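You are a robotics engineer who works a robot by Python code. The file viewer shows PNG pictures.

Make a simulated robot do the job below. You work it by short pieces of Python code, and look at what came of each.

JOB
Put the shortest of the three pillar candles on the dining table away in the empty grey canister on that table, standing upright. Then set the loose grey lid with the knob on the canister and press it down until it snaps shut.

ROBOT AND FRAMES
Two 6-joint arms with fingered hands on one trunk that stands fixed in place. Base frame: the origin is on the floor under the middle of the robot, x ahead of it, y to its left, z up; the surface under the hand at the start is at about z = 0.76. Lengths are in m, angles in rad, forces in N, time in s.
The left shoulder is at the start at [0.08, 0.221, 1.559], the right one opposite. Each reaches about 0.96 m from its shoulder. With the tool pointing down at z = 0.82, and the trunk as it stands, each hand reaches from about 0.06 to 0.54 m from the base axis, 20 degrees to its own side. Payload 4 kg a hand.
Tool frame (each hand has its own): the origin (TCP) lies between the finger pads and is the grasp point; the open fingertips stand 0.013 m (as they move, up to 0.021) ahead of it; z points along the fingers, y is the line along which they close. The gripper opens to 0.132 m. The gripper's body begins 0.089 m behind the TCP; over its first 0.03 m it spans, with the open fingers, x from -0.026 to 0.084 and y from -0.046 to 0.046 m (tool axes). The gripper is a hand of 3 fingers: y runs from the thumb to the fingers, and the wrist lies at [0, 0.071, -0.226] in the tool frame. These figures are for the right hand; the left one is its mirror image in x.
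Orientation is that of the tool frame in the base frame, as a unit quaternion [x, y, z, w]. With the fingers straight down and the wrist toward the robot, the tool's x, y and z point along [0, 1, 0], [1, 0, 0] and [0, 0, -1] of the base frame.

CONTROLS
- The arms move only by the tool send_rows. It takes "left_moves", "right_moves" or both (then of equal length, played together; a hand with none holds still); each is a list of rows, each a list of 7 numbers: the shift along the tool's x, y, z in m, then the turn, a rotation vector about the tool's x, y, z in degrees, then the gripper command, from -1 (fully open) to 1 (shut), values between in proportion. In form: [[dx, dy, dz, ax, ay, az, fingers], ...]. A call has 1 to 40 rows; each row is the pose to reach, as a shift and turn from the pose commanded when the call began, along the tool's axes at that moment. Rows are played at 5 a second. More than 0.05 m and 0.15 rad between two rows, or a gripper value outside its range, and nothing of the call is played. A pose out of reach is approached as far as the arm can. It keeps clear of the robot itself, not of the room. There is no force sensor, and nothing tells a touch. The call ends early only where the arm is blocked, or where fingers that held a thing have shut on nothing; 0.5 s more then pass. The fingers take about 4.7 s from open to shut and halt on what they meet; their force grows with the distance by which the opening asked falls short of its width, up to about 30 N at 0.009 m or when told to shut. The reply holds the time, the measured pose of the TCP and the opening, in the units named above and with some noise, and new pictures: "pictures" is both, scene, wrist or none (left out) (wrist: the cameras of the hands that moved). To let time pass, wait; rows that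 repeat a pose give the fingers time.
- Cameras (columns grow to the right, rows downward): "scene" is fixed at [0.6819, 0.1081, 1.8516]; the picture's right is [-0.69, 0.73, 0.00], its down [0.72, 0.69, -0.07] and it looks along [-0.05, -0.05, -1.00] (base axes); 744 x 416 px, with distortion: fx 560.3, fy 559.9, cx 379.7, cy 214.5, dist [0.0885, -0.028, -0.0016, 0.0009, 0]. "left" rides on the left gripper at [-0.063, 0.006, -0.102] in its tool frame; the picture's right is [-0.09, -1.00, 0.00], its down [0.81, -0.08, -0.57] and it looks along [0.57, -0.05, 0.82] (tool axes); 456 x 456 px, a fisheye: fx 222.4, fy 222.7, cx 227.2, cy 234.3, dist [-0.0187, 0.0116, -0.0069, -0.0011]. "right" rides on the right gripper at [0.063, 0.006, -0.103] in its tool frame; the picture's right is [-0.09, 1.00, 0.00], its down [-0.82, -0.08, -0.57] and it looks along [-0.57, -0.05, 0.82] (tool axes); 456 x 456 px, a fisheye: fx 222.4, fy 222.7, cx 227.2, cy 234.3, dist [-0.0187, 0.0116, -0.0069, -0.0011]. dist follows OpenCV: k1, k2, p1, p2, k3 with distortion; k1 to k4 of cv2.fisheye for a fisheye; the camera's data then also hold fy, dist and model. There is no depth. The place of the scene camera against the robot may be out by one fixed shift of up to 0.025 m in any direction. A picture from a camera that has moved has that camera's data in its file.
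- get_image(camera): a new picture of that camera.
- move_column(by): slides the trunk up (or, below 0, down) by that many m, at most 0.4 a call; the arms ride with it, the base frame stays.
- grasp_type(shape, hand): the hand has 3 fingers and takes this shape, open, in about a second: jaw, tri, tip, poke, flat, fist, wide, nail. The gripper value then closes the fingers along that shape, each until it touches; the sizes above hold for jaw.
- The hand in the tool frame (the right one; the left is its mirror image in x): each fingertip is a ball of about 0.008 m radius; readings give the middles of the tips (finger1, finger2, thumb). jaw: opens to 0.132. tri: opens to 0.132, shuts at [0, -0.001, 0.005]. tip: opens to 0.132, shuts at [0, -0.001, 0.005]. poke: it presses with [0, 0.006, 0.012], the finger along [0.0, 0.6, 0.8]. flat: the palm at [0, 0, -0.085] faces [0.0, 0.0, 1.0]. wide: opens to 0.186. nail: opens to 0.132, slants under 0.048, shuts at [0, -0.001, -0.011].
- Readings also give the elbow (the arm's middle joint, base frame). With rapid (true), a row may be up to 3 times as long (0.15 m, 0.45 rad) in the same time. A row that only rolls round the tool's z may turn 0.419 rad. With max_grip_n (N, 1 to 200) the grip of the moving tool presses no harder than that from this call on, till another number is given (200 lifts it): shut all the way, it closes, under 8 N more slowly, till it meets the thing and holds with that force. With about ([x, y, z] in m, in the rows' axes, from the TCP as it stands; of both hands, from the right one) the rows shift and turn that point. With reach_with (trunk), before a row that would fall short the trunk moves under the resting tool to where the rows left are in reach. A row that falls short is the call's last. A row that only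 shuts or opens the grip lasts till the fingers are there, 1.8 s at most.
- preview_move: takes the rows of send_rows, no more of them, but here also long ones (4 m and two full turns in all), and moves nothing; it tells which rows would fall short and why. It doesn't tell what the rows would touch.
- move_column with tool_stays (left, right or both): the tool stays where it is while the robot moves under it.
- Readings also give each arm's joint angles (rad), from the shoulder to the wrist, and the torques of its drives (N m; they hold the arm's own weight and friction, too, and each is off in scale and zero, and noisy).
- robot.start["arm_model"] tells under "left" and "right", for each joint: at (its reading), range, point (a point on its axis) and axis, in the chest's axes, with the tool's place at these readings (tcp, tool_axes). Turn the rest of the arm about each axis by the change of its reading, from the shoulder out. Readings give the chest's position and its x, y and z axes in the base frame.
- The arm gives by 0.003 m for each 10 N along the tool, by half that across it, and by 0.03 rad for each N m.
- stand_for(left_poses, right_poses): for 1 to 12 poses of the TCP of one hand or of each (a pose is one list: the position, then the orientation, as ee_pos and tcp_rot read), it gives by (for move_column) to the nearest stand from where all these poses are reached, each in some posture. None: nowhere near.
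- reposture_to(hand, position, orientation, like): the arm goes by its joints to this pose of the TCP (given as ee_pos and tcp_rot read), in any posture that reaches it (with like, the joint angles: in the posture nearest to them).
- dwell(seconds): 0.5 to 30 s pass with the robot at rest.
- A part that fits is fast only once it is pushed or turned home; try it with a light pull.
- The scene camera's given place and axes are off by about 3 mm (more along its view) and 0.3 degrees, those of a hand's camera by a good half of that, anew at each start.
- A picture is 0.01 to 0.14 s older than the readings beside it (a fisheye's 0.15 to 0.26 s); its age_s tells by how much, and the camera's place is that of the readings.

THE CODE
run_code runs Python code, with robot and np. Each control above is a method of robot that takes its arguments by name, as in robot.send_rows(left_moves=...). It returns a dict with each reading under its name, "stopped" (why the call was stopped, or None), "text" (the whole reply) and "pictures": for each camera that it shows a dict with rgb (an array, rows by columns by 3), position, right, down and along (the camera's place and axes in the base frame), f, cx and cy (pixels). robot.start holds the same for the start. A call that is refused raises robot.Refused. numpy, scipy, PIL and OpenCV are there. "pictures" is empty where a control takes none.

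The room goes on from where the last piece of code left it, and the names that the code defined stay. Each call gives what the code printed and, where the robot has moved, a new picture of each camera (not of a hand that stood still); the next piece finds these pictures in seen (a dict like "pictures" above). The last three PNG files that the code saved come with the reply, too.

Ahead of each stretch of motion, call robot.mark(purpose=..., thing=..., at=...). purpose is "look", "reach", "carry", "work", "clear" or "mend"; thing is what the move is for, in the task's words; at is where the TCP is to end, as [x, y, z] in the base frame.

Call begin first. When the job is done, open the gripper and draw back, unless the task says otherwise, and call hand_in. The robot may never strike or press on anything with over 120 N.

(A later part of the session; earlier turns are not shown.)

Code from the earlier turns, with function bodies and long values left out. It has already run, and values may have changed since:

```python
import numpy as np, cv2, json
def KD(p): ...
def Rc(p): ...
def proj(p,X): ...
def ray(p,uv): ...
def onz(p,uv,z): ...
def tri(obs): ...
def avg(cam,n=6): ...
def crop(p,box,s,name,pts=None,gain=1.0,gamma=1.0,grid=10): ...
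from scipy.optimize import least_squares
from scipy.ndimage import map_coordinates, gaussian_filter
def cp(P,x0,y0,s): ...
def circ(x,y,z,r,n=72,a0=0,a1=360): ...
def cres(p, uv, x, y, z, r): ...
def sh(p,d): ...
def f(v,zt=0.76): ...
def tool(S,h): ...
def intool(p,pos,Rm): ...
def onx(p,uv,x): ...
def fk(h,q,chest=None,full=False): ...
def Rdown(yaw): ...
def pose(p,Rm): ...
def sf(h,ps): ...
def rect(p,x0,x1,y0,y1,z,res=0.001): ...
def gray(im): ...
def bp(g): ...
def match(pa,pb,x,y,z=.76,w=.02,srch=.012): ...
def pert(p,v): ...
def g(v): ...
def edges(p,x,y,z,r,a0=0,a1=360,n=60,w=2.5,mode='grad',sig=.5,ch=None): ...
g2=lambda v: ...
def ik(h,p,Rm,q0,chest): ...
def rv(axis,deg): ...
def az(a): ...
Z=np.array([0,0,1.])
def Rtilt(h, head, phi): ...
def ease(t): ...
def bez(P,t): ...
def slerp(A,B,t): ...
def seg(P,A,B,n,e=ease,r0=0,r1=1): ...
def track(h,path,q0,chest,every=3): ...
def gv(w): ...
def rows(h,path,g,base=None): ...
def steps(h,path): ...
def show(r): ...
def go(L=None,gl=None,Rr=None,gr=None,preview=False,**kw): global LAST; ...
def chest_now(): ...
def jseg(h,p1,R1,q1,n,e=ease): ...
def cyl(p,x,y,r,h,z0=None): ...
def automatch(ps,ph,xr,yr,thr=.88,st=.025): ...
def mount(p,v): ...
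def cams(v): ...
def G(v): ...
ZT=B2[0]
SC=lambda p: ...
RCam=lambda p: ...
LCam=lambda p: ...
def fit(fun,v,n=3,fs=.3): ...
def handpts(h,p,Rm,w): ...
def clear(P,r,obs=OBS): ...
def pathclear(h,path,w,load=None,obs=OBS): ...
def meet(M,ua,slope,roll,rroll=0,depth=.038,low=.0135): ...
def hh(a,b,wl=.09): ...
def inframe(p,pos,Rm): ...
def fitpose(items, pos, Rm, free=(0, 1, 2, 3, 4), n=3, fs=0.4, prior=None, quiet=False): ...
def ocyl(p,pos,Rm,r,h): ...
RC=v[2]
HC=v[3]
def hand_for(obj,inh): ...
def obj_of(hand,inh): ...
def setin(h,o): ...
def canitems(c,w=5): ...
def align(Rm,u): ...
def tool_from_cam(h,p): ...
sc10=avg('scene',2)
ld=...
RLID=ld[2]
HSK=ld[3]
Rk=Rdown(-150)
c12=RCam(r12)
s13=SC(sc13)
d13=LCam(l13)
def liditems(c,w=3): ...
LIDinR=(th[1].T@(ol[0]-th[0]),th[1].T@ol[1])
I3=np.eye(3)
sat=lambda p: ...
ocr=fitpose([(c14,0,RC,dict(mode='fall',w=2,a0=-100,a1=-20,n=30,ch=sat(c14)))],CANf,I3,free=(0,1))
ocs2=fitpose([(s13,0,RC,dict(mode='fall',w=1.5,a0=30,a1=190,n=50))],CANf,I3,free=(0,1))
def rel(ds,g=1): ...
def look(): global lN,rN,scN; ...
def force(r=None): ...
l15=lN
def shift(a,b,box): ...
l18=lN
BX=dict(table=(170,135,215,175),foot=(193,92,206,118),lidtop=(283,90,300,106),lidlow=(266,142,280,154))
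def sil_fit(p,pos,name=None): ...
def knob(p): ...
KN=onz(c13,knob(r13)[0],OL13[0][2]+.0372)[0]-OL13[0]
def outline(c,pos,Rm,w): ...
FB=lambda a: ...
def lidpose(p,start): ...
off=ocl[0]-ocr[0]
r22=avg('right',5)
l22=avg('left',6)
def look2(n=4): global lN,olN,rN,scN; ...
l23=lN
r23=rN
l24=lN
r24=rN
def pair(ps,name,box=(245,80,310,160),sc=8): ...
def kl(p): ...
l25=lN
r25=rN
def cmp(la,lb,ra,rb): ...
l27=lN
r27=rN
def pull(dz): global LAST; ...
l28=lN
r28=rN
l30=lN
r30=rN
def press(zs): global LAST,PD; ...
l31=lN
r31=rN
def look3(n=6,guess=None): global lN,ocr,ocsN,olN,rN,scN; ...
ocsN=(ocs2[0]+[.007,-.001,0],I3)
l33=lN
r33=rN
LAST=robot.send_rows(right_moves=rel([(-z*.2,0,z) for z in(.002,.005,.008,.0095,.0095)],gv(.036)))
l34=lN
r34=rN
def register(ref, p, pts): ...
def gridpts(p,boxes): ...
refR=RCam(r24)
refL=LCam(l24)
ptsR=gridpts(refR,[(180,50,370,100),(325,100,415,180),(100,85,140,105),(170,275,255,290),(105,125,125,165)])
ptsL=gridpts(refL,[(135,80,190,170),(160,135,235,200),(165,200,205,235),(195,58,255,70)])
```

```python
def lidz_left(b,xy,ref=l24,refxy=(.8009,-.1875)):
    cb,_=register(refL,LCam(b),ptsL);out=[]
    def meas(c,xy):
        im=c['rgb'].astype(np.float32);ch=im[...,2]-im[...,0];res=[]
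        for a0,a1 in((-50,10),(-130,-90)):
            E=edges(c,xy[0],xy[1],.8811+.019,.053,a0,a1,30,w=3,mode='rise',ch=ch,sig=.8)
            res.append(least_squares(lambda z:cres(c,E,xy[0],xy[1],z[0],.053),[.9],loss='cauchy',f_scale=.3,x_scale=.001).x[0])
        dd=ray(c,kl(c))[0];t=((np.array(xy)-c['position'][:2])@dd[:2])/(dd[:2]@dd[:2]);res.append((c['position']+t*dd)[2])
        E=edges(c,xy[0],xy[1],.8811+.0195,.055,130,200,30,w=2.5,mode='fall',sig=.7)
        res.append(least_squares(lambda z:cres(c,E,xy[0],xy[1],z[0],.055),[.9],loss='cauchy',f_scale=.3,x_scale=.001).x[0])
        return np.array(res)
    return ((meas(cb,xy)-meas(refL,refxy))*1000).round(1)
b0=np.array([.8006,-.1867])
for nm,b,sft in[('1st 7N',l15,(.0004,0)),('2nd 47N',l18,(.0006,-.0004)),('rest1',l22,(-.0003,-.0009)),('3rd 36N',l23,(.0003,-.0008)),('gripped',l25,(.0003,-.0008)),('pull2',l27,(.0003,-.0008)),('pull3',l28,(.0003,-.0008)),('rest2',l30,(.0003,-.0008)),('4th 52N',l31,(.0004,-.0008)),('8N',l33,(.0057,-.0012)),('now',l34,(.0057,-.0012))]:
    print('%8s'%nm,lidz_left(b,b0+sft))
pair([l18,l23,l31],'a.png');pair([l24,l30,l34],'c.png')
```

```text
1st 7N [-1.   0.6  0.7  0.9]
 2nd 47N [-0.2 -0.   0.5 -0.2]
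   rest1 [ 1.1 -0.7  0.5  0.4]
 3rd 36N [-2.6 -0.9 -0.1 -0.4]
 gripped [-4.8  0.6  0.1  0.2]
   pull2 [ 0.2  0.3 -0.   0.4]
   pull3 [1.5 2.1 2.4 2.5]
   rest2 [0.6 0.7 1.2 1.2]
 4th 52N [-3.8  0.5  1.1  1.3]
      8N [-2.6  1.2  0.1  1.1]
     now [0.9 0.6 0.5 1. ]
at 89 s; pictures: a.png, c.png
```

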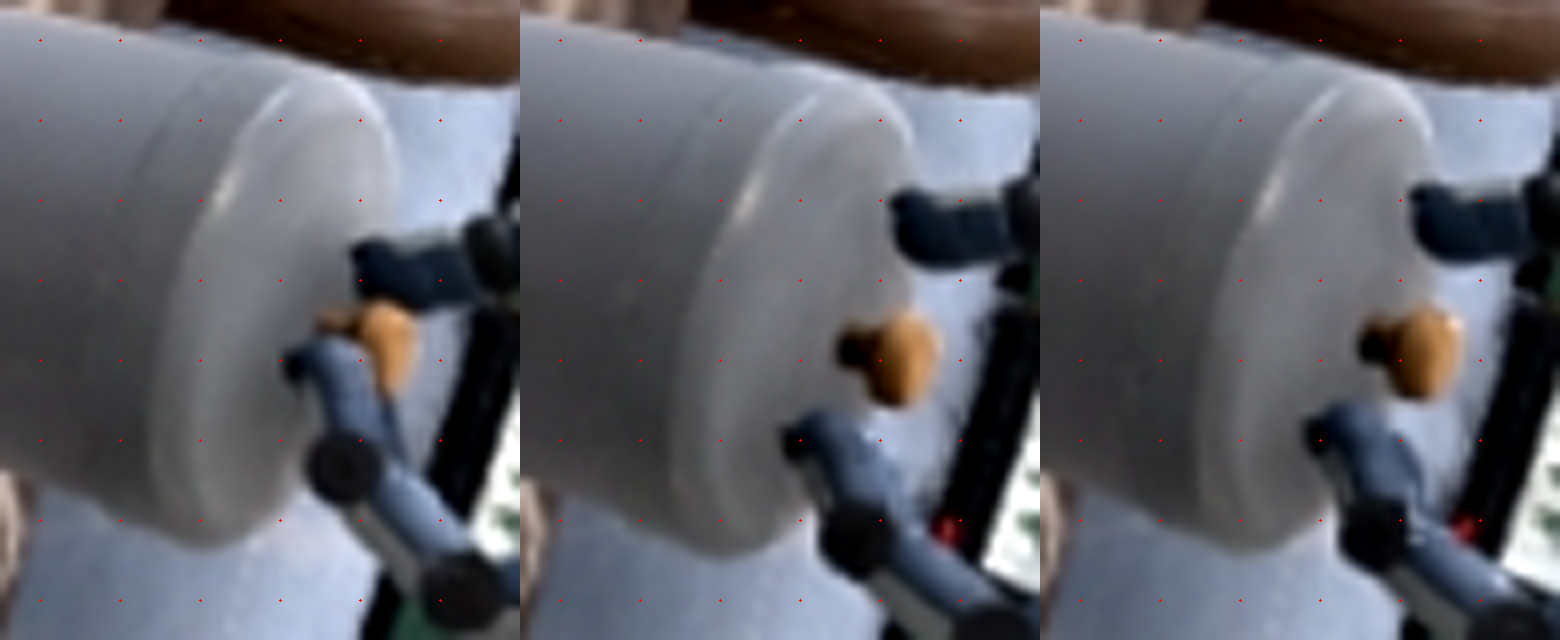

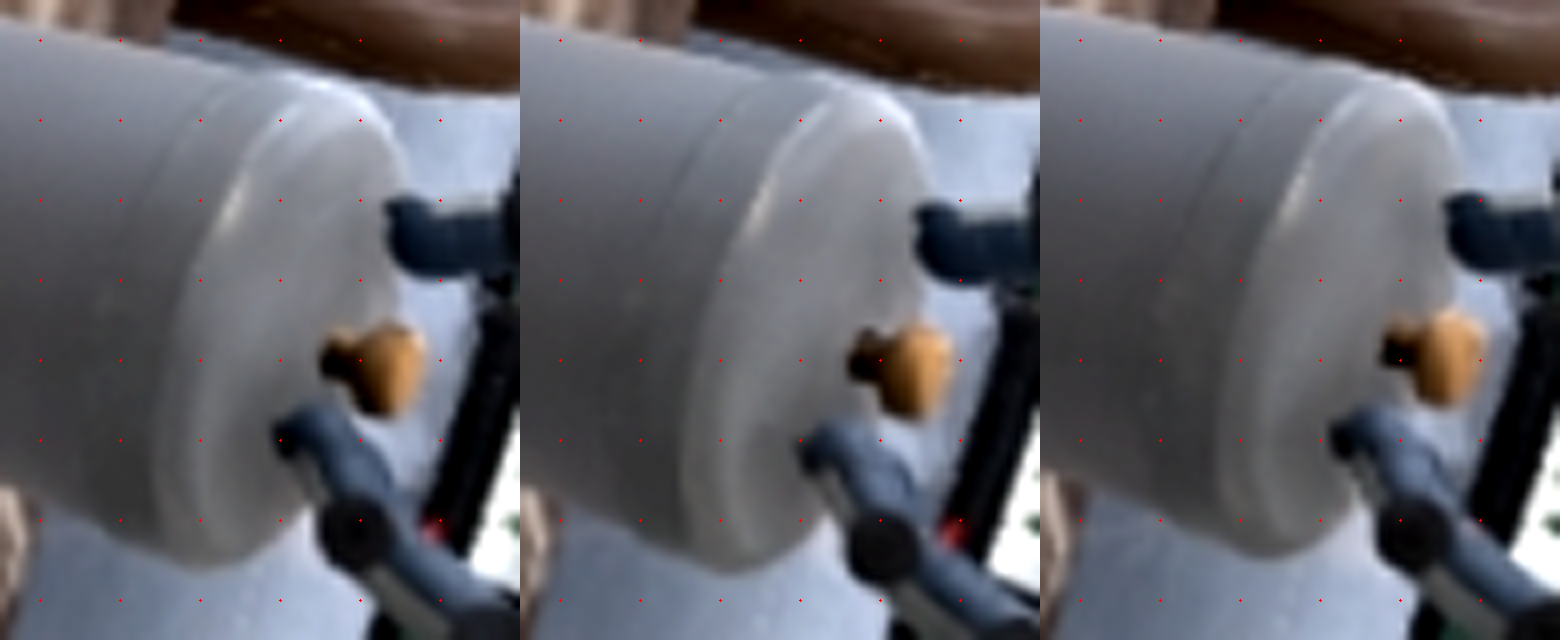

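```python
def state(nm,n=6):
    global rN,lN
    rN=avg('right',n);lN=avg('left',n)
    ca,va=register(refR,RCam(rN),ptsR);cb,vb=register(refL,LCam(lN),ptsL)
    X,e=tri([(ca,knob(rN)[0]),(cb,kl(lN))])
    o=fitpose(liditems(ca,4),np.r_[X[:2]-KN[:2],X[2]-.0405],I3,free=(0,1,2),n=4,quiet=True)
    print('%9s'%nm,'cam z %.4f'%ca['position'][2],'knob',X.round(4),'lid by outline',o[0].round(4),'foot-table px',(shift(l34,lN,(195,90,210,120))-shift(l34,lN,BX['table'])).round(2));return o[0]
robot.mark(purpose='work',thing='grey lid: check the snap with a light pull',at=[.809,-.186,.926])
LAST=robot.send_rows(right_moves=[[0,0,0,0,0,0,1]],max_grip_n=2);show(LAST);force()
z0=state('gripped');l35=lN;r35=rN
pull(.002);z1=state('pull 2');l36=lN;r36=rN
```

```text
t 90.8 stopped None chest [0.0046, -0.0008, 1.3601]
left [0.5912, -0.0228, 0.9856] [-0.377, 0.804, -0.439, 0.134] w 0.0897 q [-0.236, -0.037, 0.0, 1.943, 1.161, -0.559, 2.204] tq [1.02, 7.17, -0.9, 7.76, 0.58, 0.8, 0.26] tips [[-0.0122, 0.0514, 0.0055], [0.0129, 0.0522, 0.005], [-0.0001, -0.054, 0.0042]]
right [0.8079, -0.1872, 0.9236] [0.865, -0.502, 0.003, 0.004] w 0.0136 q [-0.003, 0.909, 0.0, 0.749, 0.365, -1.054, 2.538] tq [1.43, 23.31, 1.1, 8.5, 0.31, 0.74, 0.2] tips [[0.0125, 0.0135, 0.005], [-0.0119, 0.0132, 0.0058], [-0.0003, -0.0186, 0.0042]]
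press force by j2, j4 [1.  0.9]
  gripped cam z 1.0274 knob [ 0.8089 -0.187   0.923 ] lid by outline [ 0.8062 -0.1874  0.8821] foot-table px [ 0.08 -0.24]
92.7 None [0.8087, -0.1844, 0.9255] [-0.003, 0.908, 0.0, 0.757, 0.361, -1.058, 2.541] [1.17, 24.87, 0.79, 9.05, 0.39, 0.74, 0.22] [[0.0125, 0.0135, 0.005], [-0.0117, 0.0124, 0.0047], [-0.0003, -0.0186, 0.0042]] [0.0051, -0.0009, 1.3601]
press force by j2, j4 [-1.2 -0.5]
   pull 2 cam z 1.0284 knob [ 0.8092 -0.1862  0.924 ] lid by outline [ 0.8062 -0.1879  0.8828] foot-table px [ 0.   -0.15]
at 93 s; pictures: scene, right
```

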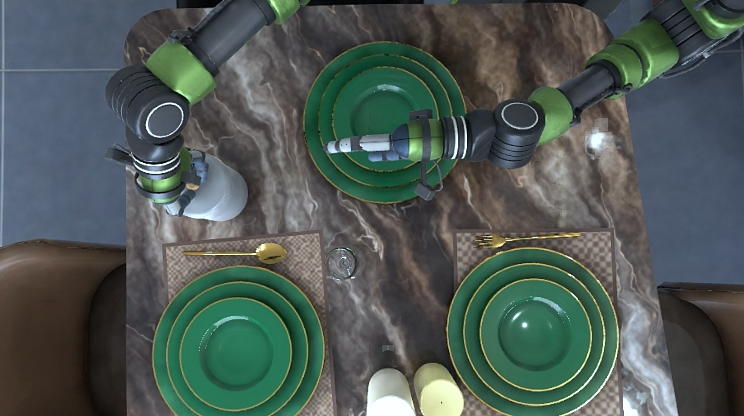

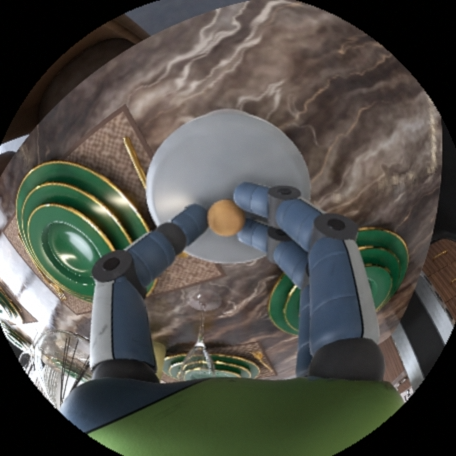

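```python
pull(.002);z2=state('pull 4');l37=lN;r37=rN
pair([l35,l36,l37],'c.png',box=(190,65,310,160),sc=4)
```

```text
93.5 None [0.808, -0.186, 0.928] [-0.005, 0.906, 0.0, 0.77, 0.36, -1.066, 2.546] [1.64, 24.47, 1.32, 9.59, 0.38, 0.36, 0.31] [[0.0125, 0.0135, 0.005], [-0.0117, 0.0124, 0.0047], [-0.0003, -0.0186, 0.0042]] [0.0052, -0.0009, 1.3601]
press force by j2, j4 [-0.6 -1.8]
   pull 4 cam z 1.0309 knob [ 0.8099 -0.1859  0.9271] lid by outline [ 0.8063 -0.1874  0.8856] foot-table px [ 0.   -0.12]
at 94 s; pictures: scene, c.png
```

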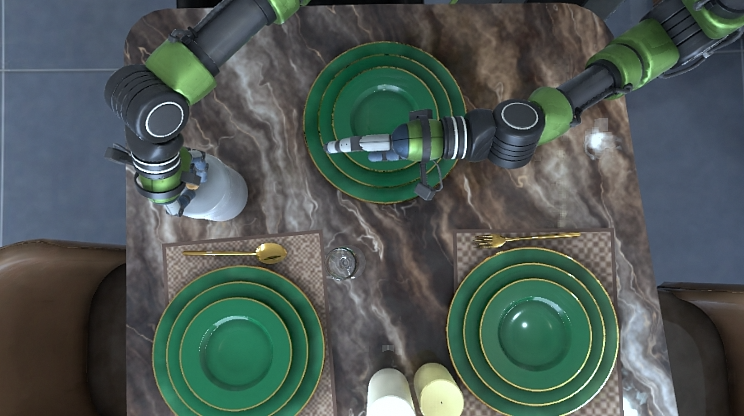

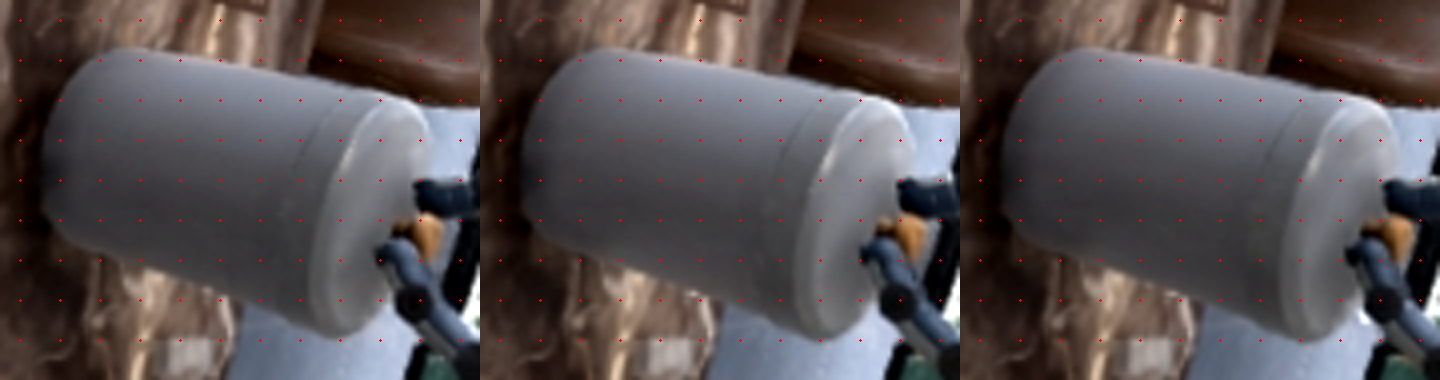

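```python
sS=SC(sc10)
for nm,ph in(('r24',refR),):
    D=[]
    for x,y in[(.86,-.28),(.88,-.25),(.84,-.31),(.82,-.35),(.8,-.39),(.86,-.32),(.9,-.28),(.74,-.06),(.72,-.04),(.7,-.02)]:
        m=match(sS,ph,x,y,ZT,w=.018,srch=.006)
        if m and m[0]>.8: D.append(m[3:]);print(x,y,np.round([m[0],m[3],m[4]],4))
    print(nm,np.mean(D,0).round(4))
# canister in the scene camera: full rim with free radius, and base
v=fit(lambda v:[(s13,(v[0],v[1],ZT+HC,v[2]),dict(mode='rise',w=1.5,n=120))],np.array([.802,-.186,.051]))
v=fit(lambda v:[(s13,(v[0],v[1],ZT,v[2]),dict(mode='fall',w=1.5,a0=25,a1=195,n=80))],np.array([.802,-.186,.0525]))
# the lid on the table, seen by the scene camera and by the hand camera's outline fit: bias of that fit
D=[]
for x,y in[(.8,-.39),(.78,-.42),(.75,-.44),(.7,-.45),(.66,-.43),(.63,-.4),(.82,-.35),(.62,-.36)]:
    m=match(sS,c12,x,y,ZT,w=.018,srch=.006)
    if m and m[0]>.8: D.append(m[3:])
o12=fitpose(liditems(c12,4),np.array([.7202,-.34,ZT]),I3,free=(0,1,2),n=4,quiet=True)
print('r12 marble',np.mean(D,0).round(4),len(D),'lid by outline',o12[0].round(4),'lid multi-view',ld.round(4))
```

```text
0.88 -0.25 [ 0.8074 -0.0022  0.0005]
0.84 -0.31 [ 0.9895 -0.002   0.0004]
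0.82 -0.35 [ 0.9826 -0.0016  0.0008]
0.86 -0.32 [ 0.9932 -0.0018  0.0008]
0.9 -0.28 [ 0.9916 -0.0018  0.0005]
r24 [-0.0019  0.0006]
[ 0.8022 -0.1863  0.0514] med res 0.11
[ 0.8021 -0.187   0.053 ] med res 0.1
r12 marble [-0.0008 -0.    ] 6 lid by outline [ 0.7206 -0.34    0.7591] lid multi-view [ 0.7209 -0.339   0.0549  0.0166]
at 94 s; pictures: none, as the robot has not moved
```

```python
th=tool_from_cam('right',r37);Rt=th[1]
robot.mark(purpose='mend',thing='grey lid: still loose, lift it clear and set it on anew',at=[.808,-.186,.972])
zs=.045*ease(np.arange(1,8)/7)
LAST=robot.send_rows(right_moves=rel([(0,0,z) for z in zs]),max_grip_n=4);show(LAST);force()
r38=avg('right',6);l38=avg('left',6);th=tool_from_cam('right',r38)
kn=onz(RCam(r38),knob(r38)[0],th[0][2]-.004)[0]
ol38,k38=lidpose(r38,(np.r_[kn[:2]-KN[:2],th[0][2]-.0412],I3))
dl=dict(d13);dl['rgb']=l38['rgb']
crop(l38,(250,80,350,180),9,'a.png',pts=[ocyl(dl,ol38[0]+off,ol38[1],RLID,HSK),ocyl(dl,k38+off,I3,RC,HC)],gamma=.7)
```

```text
t 95.3 stopped None chest [0.0052, -0.0007, 1.3601]
left [0.5912, -0.0228, 0.9855] [-0.377, 0.804, -0.439, 0.134] w 0.0897 q [-0.236, -0.038, 0.0, 1.944, 1.161, -0.559, 2.204] tq [0.88, 7.72, -1.06, 7.61, 0.63, 0.82, 0.23] tips [[-0.0122, 0.0514, 0.0055], [0.0129, 0.0522, 0.005], [-0.0001, -0.054, 0.0042]]
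right [0.8088, -0.1866, 0.9727] [0.865, -0.502, 0.005, 0.003] w 0.0137 q [-0.003, 0.916, 0.0, 0.88, 0.34, -1.18, 2.59] tq [2.92, 24.99, 0.47, 9.71, 0.26, 0.32, 0.27] tips [[0.0115, 0.0113, 0.0044], [-0.0121, 0.0113, 0.0061], [-0.0003, -0.0186, 0.0042]]
press force by j2, j4 [-1.4 -2.1]
lid [ 0.8086 -0.1871  0.9326] axis [-0.032  0.036] res 0.29 knob res [0.05 0.07] rel [ 0.001  -0.0003  0.0369] can [ 0.8076 -0.1868  0.7616]
at 95 s; pictures: scene, right, a.png
```

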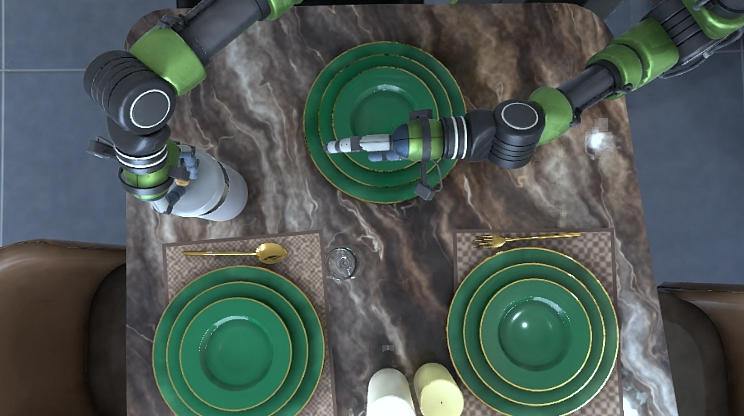

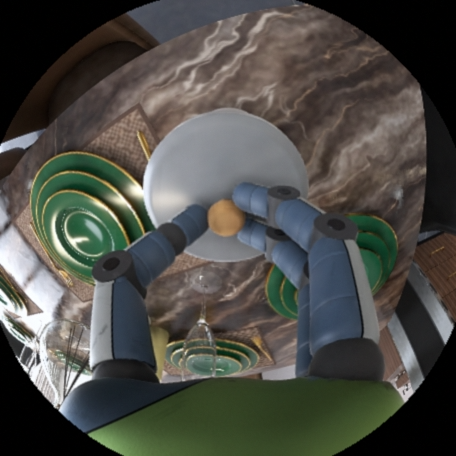

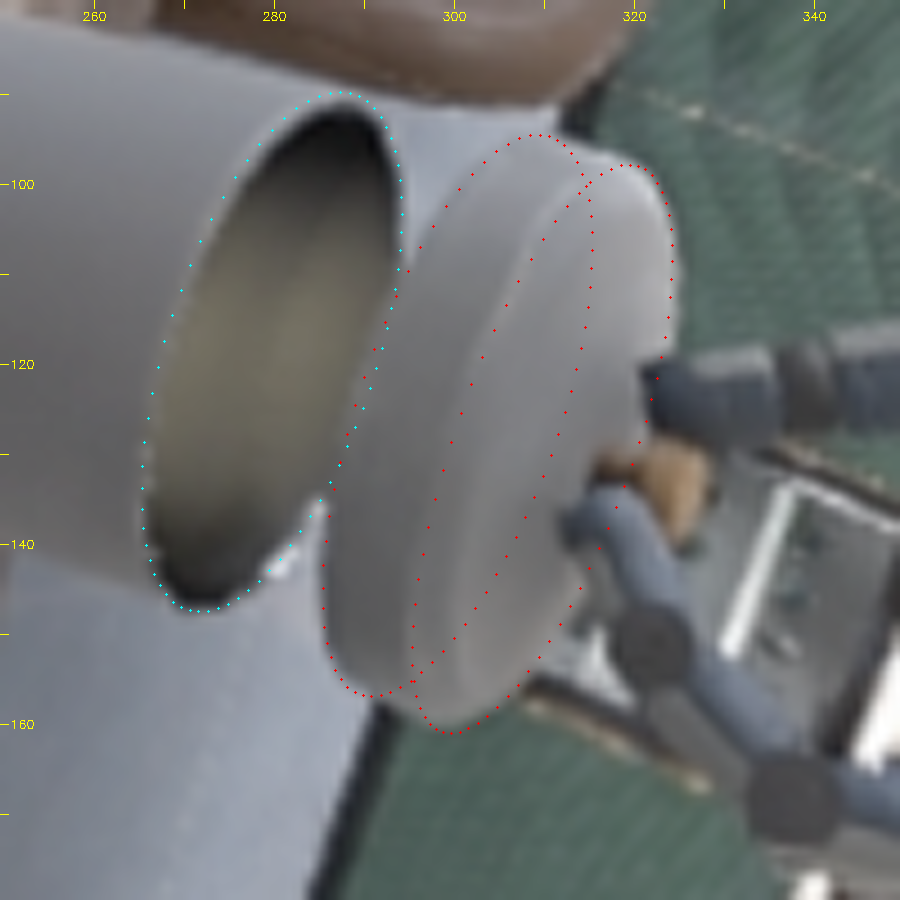

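```python
INH=(th[1].T@(ol38[0]-th[0]),th[1].T@ol38[1])
tg=hand_for((k38+[-.0004,0,0]+Z*(HC+.006),align(ol38[1],Z)),INH)
PR=seg([th[0],tg[0]],th[1],tg[1],9)
robot.mark(purpose='mend',thing='grey lid: set it on centred and level again',at=(tg[0]-Z*.019).round(3).tolist())
LAST=robot.send_rows(right_moves=rows('right',PR,1,th));show(LAST);force()
r39=avg('right',6);l39=avg('left',6);th=tool_from_cam('right',r39)
ol39,k39=lidpose(r39,obj_of(th,INH))
ca,va=register(refR,RCam(r39),ptsR);print(va.round(1));o=fitpose(liditems(ca,4),ol39[0],I3,free=(0,1,2),n=4,quiet=True);print('registered',o[0].round(4))
dl=dict(d13);dl['rgb']=l39['rgb']
crop(l39,(240,75,325,170),10,'b.png',pts=[ocyl(dl,ol39[0]+off,ol39[1],RLID,HSK),ocyl(dl,k39+off,I3,RC,HC)],gamma=.7)
```

```text
t 97.5 stopped None chest [0.0053, -0.0008, 1.3601]
left [0.5912, -0.0229, 0.9855] [-0.377, 0.804, -0.439, 0.134] w 0.0897 q [-0.236, -0.038, 0.0, 1.944, 1.159, -0.559, 2.204] tq [0.98, 7.47, -0.86, 7.76, 0.65, 0.83, 0.25] tips [[-0.0122, 0.0514, 0.0055], [0.0129, 0.0522, 0.005], [-0.0001, -0.054, 0.0042]]
right [0.8088, -0.185, 0.9422] [0.865, -0.501, -0.017, -0.005] w 0.0136 q [0.009, 0.942, 0.0, 0.744, 0.394, -1.107, 2.553] tq [2.18, 24.76, 1.04, 8.87, 0.37, 0.42, 0.1] tips [[0.0115, 0.0113, 0.0044], [-0.0121, 0.0113, 0.0061], [-0.0003, -0.0186, 0.0042]]
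press force by j2, j4 [-1. -0.]
lid [ 0.807  -0.1856  0.9007] axis [0.016 0.012] res 0.35 knob res [0.14 0.51] rel [0.0003 0.0011 0.005 ] can [ 0.8067 -0.1867  0.7616]
[-0.3 -0.9  1.4 -0.9 -1.5 -0.3 -0.1]
registered [ 0.807  -0.1863  0.9018]
at 97 s; pictures: scene, right, b.png
```

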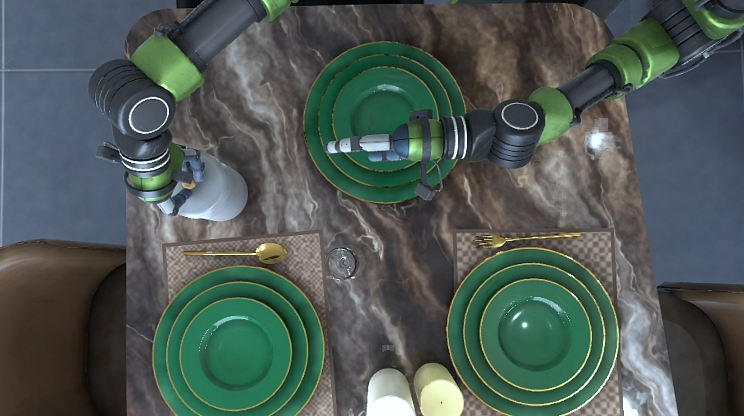

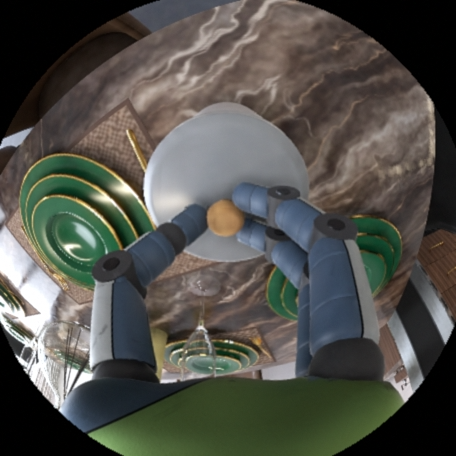

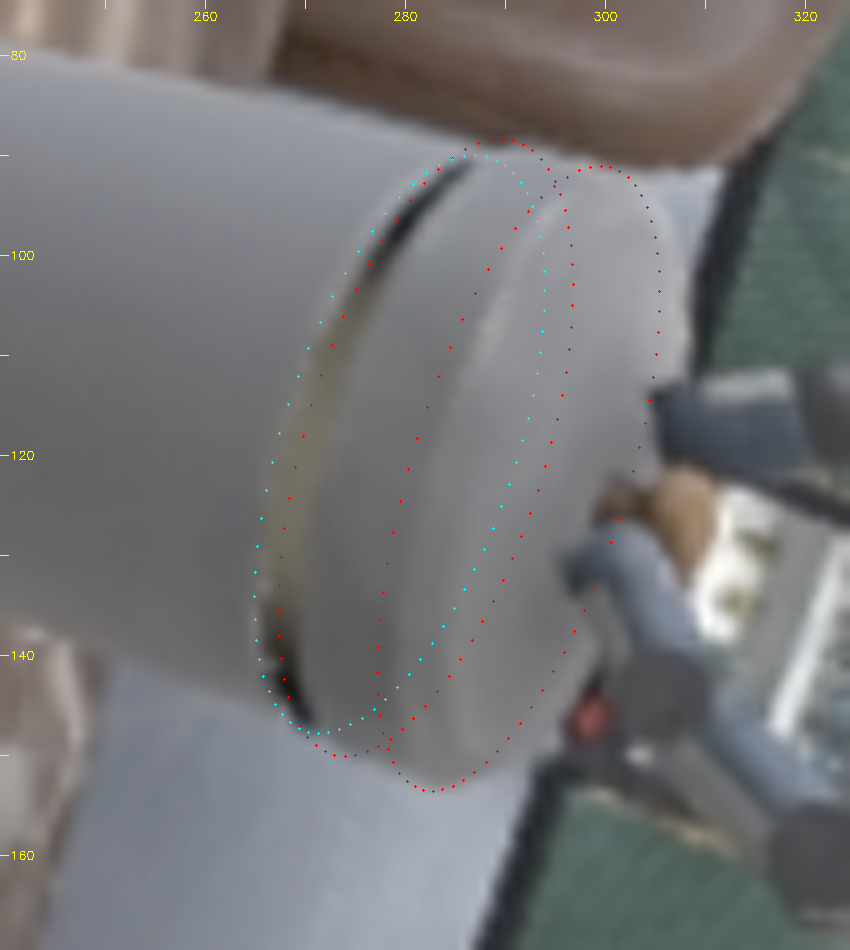

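```python
Rt=th[1]
rws=rel([(-.0006*min(z/.004,1),-.0014*min(z/.004,1),-z) for z in(.002,.005,.008,.011,.014,.0165,.018)])
rws.append(rws[-1][:6]+[gv(.036)])
LAST=robot.send_rows(right_moves=rws);show(LAST);force()
state('rest3');r40=rN;l40=lN
th=tool_from_cam('right',r40);ol40,k40=lidpose(r40,(np.array([.807,-.187,.882]),I3));print(th[0],lidz_left(l40,b0+(.0057,-.0012)))
ks=fitpose([(SC(avg('scene',3)),0,RC,dict(mode='fall',w=2,a0=30,a1=190,n=50))],ocsN[0],I3,free=(0,1),quiet=True);print('can scene',ks[0].round(4))
pair([l34,l40],'c.png')
```

```text
t 100.0 stopped None chest [0.0051, -0.0008, 1.3601]
left [0.5912, -0.0229, 0.9855] [-0.377, 0.804, -0.439, 0.134] w 0.0897 q [-0.236, -0.037, 0.0, 1.944, 1.161, -0.559, 2.204] tq [0.93, 7.42, -0.81, 7.58, 0.64, 0.8, 0.23] tips [[-0.0122, 0.0514, 0.0055], [0.0129, 0.0522, 0.005], [-0.0001, -0.054, 0.0042]]
right [0.809, -0.1889, 0.9233] [0.865, -0.501, -0.017, -0.005] w 0.0367 q [0.012, 0.942, 0.0, 0.689, 0.407, -1.058, 2.525] tq [2.31, 23.93, 0.93, 8.98, 0.25, 0.29, 0.14] tips [[0.0114, 0.0263, 0.0048], [-0.0118, 0.026, 0.0046], [-0.0002, -0.0279, 0.0039]]
press force by j2, j4 [ 0.1 -0.3]
    rest3 cam z 1.0243 knob [ 0.8082 -0.1881  0.9219] lid by outline [ 0.8065 -0.188   0.8822] foot-table px [ 0.1  -0.31]
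lid [ 0.8071 -0.1884  0.8818] axis [-0.003 -0.006] res 0.3 knob res [0.01 0.3 ] rel [-0.0005 -0.0005 -0.0139] can [ 0.8076 -0.1879  0.7616]
[ 0.8089239  -0.188815    0.92278388] [ 0.9  1.2 -0.   1.2]
can scene [ 0.8075 -0.1869  0.7616]
at 100 s; pictures: scene, right, c.png
```

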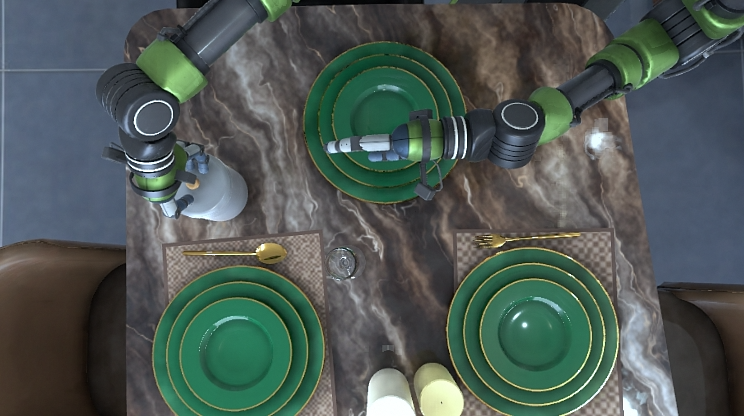

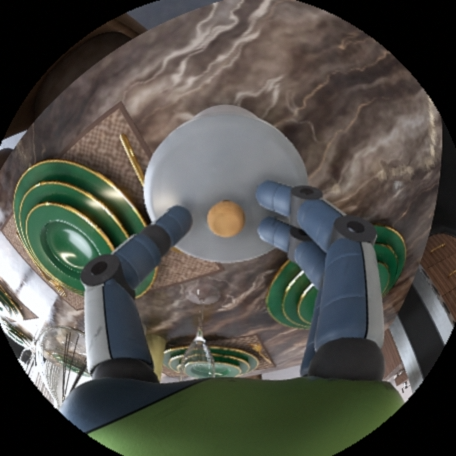

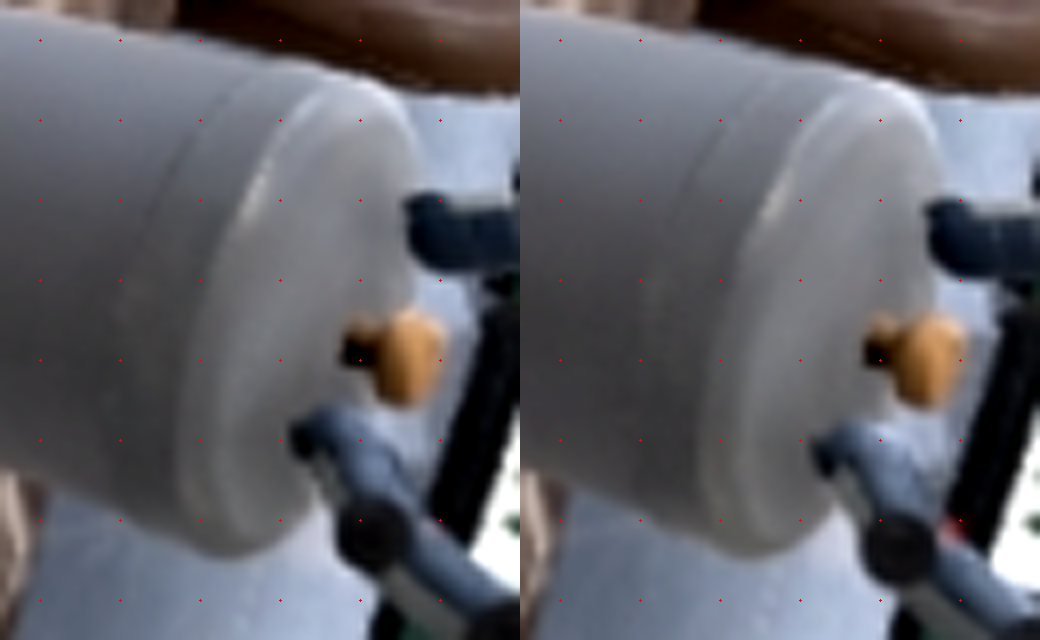

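```python
robot.mark(purpose='work',thing='grey lid: press on its top until it snaps shut',at=[.809,-.187,.918])
base=(np.array([.809,-.1885,.923]),th[1])
PR=[(base[0]+[0,.001*min((i+1)/2,1),-z],slerp(base[1],Rk,min((i+1)/2,1))) for i,z in enumerate([.0005,.0015,.004,.006,.006])]
LAST=robot.send_rows(right_moves=rows('right',PR,gv(.036),base));print(LAST['time_s'],LAST['right_ee_pos'],LAST['right_joint torques']);force()
Rt=Rk;PD=.006;hist=[]
for k in range(6):
    z=state('press',4);hist.append((rN,lN));print('   left',lidz_left(lN,b0+(.0057,-.0012)))
    if z[2]<.8816 or k==5 or LAST['stopped']: break
    press([.0025,.005,.005])
```

```text
101.7 [0.8077, -0.1881, 0.9224] [1.72, 19.0, 1.31, 5.6, 0.51, 0.24, 0.2]
press force by j2, j4 [6.9 8.1]
    press cam z 1.0248 knob [ 0.8083 -0.1881  0.9221] lid by outline [ 0.8065 -0.188   0.8822] foot-table px [ 0.07 -0.25]
   left [0.5 1.3 0.3 1.2]
depth 0.011 102.4 None [0.8078, -0.1881, 0.9225] [0.003, 0.935, 0.0, 0.693, 0.386, -1.044, 2.519] [1.2, 15.02, 1.49, 3.13, 0.18, 0.26, 0.29] [[0.0114, 0.0263, 0.0048], [-0.0118, 0.026, 0.0046], [-0.0002, -0.0279, 0.0039]] [0.0028, -0.0008, 1.359]
press force by j2, j4 [12.4 14.2]
    press cam z 1.0251 knob [ 0.8082 -0.1882  0.9222] lid by outline [ 0.8065 -0.1881  0.8823] foot-table px [ 0.09 -0.26]
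   left [-2.3  1.9  0.3  1.4]
depth 0.016 103.3 None [0.8093, -0.1856, 0.9229] [0.002, 0.948, 0.0, 0.665, 0.384, -1.03, 2.513] [0.91, 9.81, 1.26, -0.01, 0.09, 0.33, 0.17] [[0.0114, 0.0263, 0.0048], [-0.0118, 0.026, 0.0046], [-0.0002, -0.0269, 0.0048]] [-0.0003, -0.0001, 1.3608]
press force by j2, j4 [19.5 22. ]
    press cam z 1.0249 knob [ 0.8082 -0.1879  0.9216] lid by outline [ 0.8066 -0.1881  0.8823] foot-table px [-0.13  0.07]
   left [-3.5  1.  -0.3  1.4]
depth 0.021 104.2 None [0.8091, -0.1856, 0.9229] [0.0, 0.949, 0.0, 0.658, 0.38, -1.025, 2.512] [0.75, 4.99, 1.15, -3.35, 0.11, -0.03, 0.22] [[0.0114, 0.0263, 0.0048], [-0.0118, 0.026, 0.0046], [-0.0002, -0.0269, 0.0048]] [-0.001, 0.0012, 1.3603]
press force by j2, j4 [26.1 30.4]
    press cam z 1.0252 knob [ 0.8083 -0.1878  0.9217] lid by outline [ 0.8066 -0.1881  0.8822] foot-table px [-0.13  0.1 ]
   left [-3.   1.3 -0.2  1.4]
depth 0.026 105.0 None [0.8091, -0.1857, 0.923] [0.0, 0.962, 0.0, 0.632, 0.382, -1.014, 2.506] [1.16, 0.06, 0.98, -5.57, -0.12, 0.09, 0.06] [[0.0114, 0.0263, 0.0048], [-0.0118, 0.026, 0.0046], [-0.0002, -0.0269, 0.0048]] [-0.0037, 0.0007, 1.3599]
press force by j2, j4 [32.8 35.9]
    press cam z 1.0253 knob [ 0.8084 -0.1879  0.922 ] lid by outline [ 0.8066 -0.1882  0.8823] foot-table px [-0.2   0.16]
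   left [-3.1  1.5  0.1  1.5]
depth 0.031 106.2 None [0.8094, -0.1854, 0.9229] [0.0, 0.967, 0.0, 0.621, 0.38, -1.007, 2.505] [1.05, -5.74, 1.33, -8.55, -0.19, -0.51, 0.25] [[0.0114, 0.0263, 0.0048], [-0.0121, 0.0267, 0.0051], [-0.0002, -0.0269, 0.0048]] [-0.0041, 0.0009, 1.3599]
press force by j2, j4 [40.6 43.3]
    press cam z 1.0254 knob [ 0.8089 -0.1883  0.9229] lid by outline [ 0.8067 -0.1881  0.8823] foot-table px [-0.24  0.36]
   left [-2.8  0.8  1.3  1.7]
at 106 s; pictures: scene, left
```

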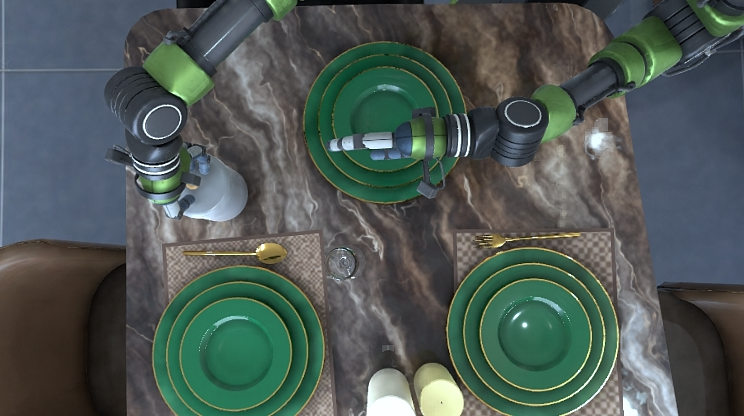

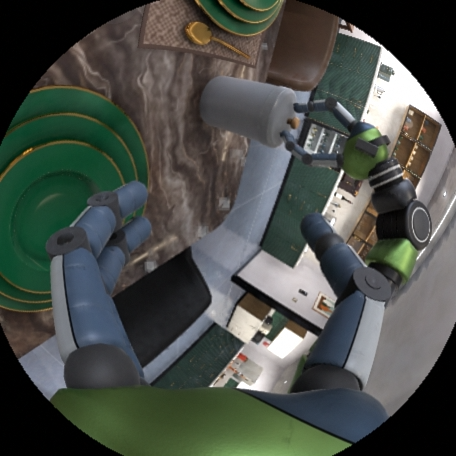

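```python
robot.mark(purpose='work',thing='grey lid: ease off and check the snap with a light pull',at=[.809,-.187,.926])
zs=.0325*ease(np.arange(1,10)/9)
LAST=robot.send_rows(right_moves=rel([(min(z,.025)*.08,0,z) for z in zs],gv(.036)));show(LAST);force()
state('unloaded');r41=rN;l41=lN;print(knob(r41))
```

```text
t 109.0 stopped None chest [0.0053, -0.0006, 1.3598]
left [0.5894, -0.0235, 0.9865] [-0.378, 0.804, -0.44, 0.134] w 0.0897 q [-0.236, -0.037, 0.0, 1.946, 1.159, -0.559, 2.206] tq [1.31, 7.34, -0.97, 7.58, 0.67, 0.8, 0.18] tips [[-0.0122, 0.0514, 0.0055], [0.0129, 0.0522, 0.005], [-0.0001, -0.054, 0.0042]]
right [0.8078, -0.1859, 0.9248] [0.867, -0.498, -0.005, -0.001] w 0.0363 q [0.003, 0.918, 0.0, 0.738, 0.386, -1.066, 2.527] tq [2.46, 24.83, 1.26, 8.63, 0.28, 0.45, 0.1] tips [[0.0114, 0.0263, 0.0048], [-0.0125, 0.0252, 0.0047], [-0.0002, -0.0269, 0.0048]]
press force by j2, j4 [-1.1  0.5]
 unloaded cam z 1.0283 knob [ 0.8086 -0.1877  0.9223] lid by outline [ 0.8068 -0.1879  0.8821] foot-table px [ 0.04 -0.25]
(array([225.22, 214.14]), np.int64(207), np.int64(244), np.int64(196), np.int64(232))
at 109 s; pictures: scene, right, left
```

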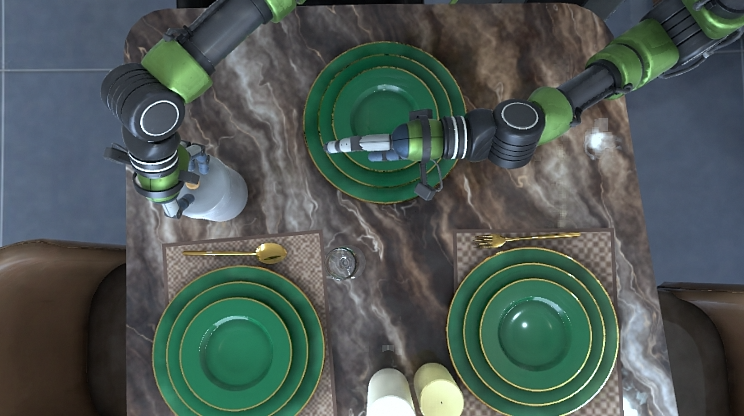

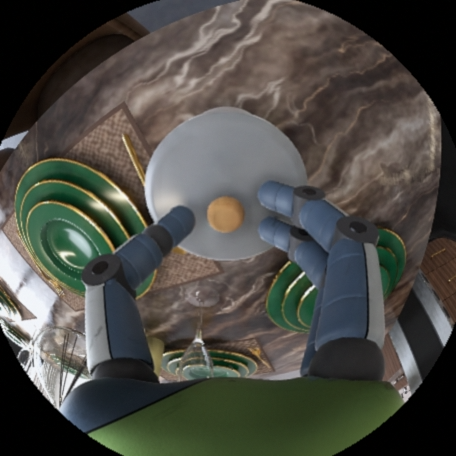

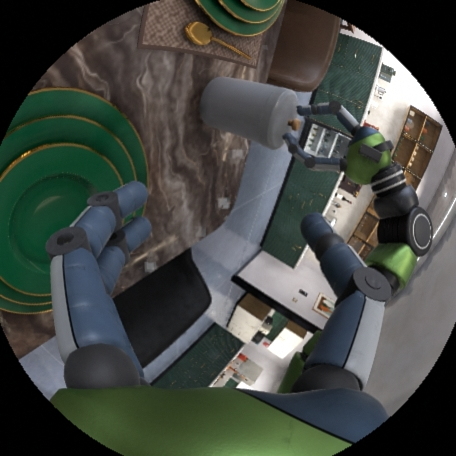

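```python
LAST=robot.send_rows(right_moves=[[.0007,-.0016,0,0,0,0,gv(.031)],[.0007,-.0016,0,0,0,0,1]],max_grip_n=2);show(LAST);force()
z0=state('gripped');l42=lN;r42=rN;print(knob(rN))
pull(.002);z1=state('pull 2');l43=lN;r43=rN
```

```text
t 110.6 stopped None chest [0.0051, -0.0007, 1.3598]
left [0.5893, -0.0235, 0.9862] [-0.378, 0.804, -0.44, 0.134] w 0.0897 q [-0.236, -0.037, 0.0, 1.944, 1.159, -0.559, 2.206] tq [1.03, 7.81, -0.93, 7.55, 0.66, 0.82, 0.23] tips [[-0.0122, 0.0514, 0.0055], [0.0129, 0.0522, 0.005], [-0.0001, -0.054, 0.0042]]
right [0.8094, -0.1863, 0.9249] [0.867, -0.498, -0.005, -0.001] w 0.0164 q [0.005, 0.93, 0.0, 0.716, 0.389, -1.056, 2.522] tq [1.65, 23.97, 0.56, 9.22, 0.44, 0.54, 0.25] tips [[0.0118, 0.0143, 0.005], [-0.0116, 0.0148, 0.0055], [0.0006, -0.0183, 0.0046]]
press force by j2, j4 [ 0.  -0.9]
  gripped cam z 1.0274 knob [ 0.8094 -0.1875  0.9227] lid by outline [ 0.8069 -0.1877  0.8822] foot-table px [ 0.12 -0.3 ]
(array([227.09, 217.3 ]), np.int64(209), np.int64(246), np.int64(199), np.int64(235))
112.0 None [0.8099, -0.1873, 0.9254] [0.005, 0.929, 0.0, 0.721, 0.389, -1.061, 2.524] [2.42, 24.7, 1.46, 9.38, 0.23, 0.32, 0.17] [[0.0118, 0.0143, 0.005], [-0.0124, 0.0139, 0.0048], [-0.0007, -0.0166, 0.004]] [0.0054, -0.0006, 1.3598]
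press force by j2, j4 [-1.  -1.3]
   pull 2 cam z 1.0287 knob [ 0.8098 -0.1869  0.9236] lid by outline [ 0.8067 -0.1875  0.8839] foot-table px [ 0.02 -0.16]
at 112 s; pictures: scene, right
```

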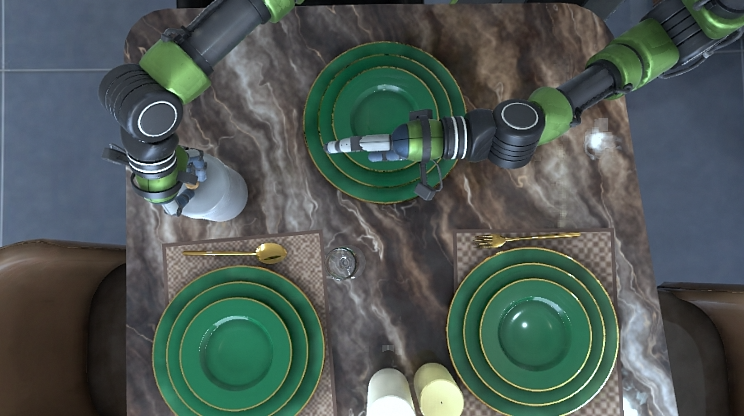

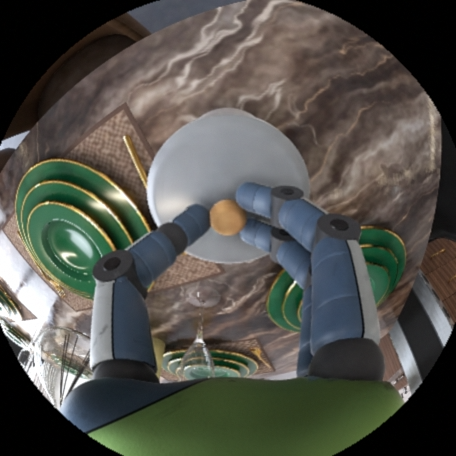

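```python
th=tool_from_cam('right',r43);base=(np.array([.8097,-.187,.926]),th[1]);SEAT=base
far=base[0]+Z*.15+az(180)*.05;Rfar=rv(az(50),12)@base[1]
print('lid axis there',(rv(az(50),12)@Z).round(2))
PR=seg([base[0],base[0]+Z*.05,base[0]+Z*.11,far],base[1],Rfar,12,r0=.4,r1=1)
rws=rows('right',PR,1,base);t=robot.preview_move(right_moves=rws)['text'];print(t);assert 'every row is in reach' in t
robot.mark(purpose='mend',thing='grey lid: will not catch, lift it well clear and set it on afresh',at=far.round(3).tolist())
LAST=robot.send_rows(right_moves=rws,max_grip_n=13);show(LAST);force()
r44=avg('right',6);l44=avg('left',10);sc44=avg('scene',4);th=tool_from_cam('right',r44)
o0=obj_of(th,LIDinR);ol44,k44=lidpose(r44,(o0[0]-th[1][:,1]*.001,o0[1]))
d44=LCam(l44);u0,v0=proj(d44,ol44[0])[0].astype(int)
crop(l44,(u0-45,v0-55,u0+45,v0+55),9,'a.png',gamma=.6)
crop(sc44,(140,120,270,240),7,'c.png')
```

```text
lid axis there [ 0.16 -0.13  0.98]
every row is in reach
right fingertips at the last pose, as now bent (base frame): [[0.753, -0.204, 1.071], [0.741, -0.183, 1.076], [0.774, -0.178, 1.072]]
t 114.9 stopped None chest [0.0054, -0.0008, 1.3598]
left [0.5894, -0.0236, 0.986] [-0.378, 0.804, -0.44, 0.134] w 0.0897 q [-0.236, -0.038, 0.0, 1.944, 1.161, -0.559, 2.204] tq [0.97, 7.62, -0.96, 7.83, 0.6, 0.8, 0.23] tips [[-0.0122, 0.0514, 0.0055], [0.0129, 0.0522, 0.005], [-0.0001, -0.054, 0.0042]]
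right [0.76, -0.1872, 1.0774] [0.862, -0.495, -0.105, -0.021] w 0.014 q [0.051, 0.974, 0.0, 1.079, 0.473, -1.576, 2.754] tq [2.57, 24.45, 1.43, 8.85, 0.51, 0.19, 0.25] tips [[0.0124, 0.0127, 0.0054], [-0.0119, 0.0128, 0.0049], [-0.0006, -0.0151, 0.0028]]
press force by j2, j4 [-0.7  0. ]
lid [ 0.7493 -0.1817  1.037 ] axis [ 0.189 -0.117] res 0.29 knob res [0.14 0.04] rel [-0.0584  0.002   0.1413] can [ 0.8077 -0.1837  0.7616]
at 115 s; pictures: scene, right, a.png, c.png
```

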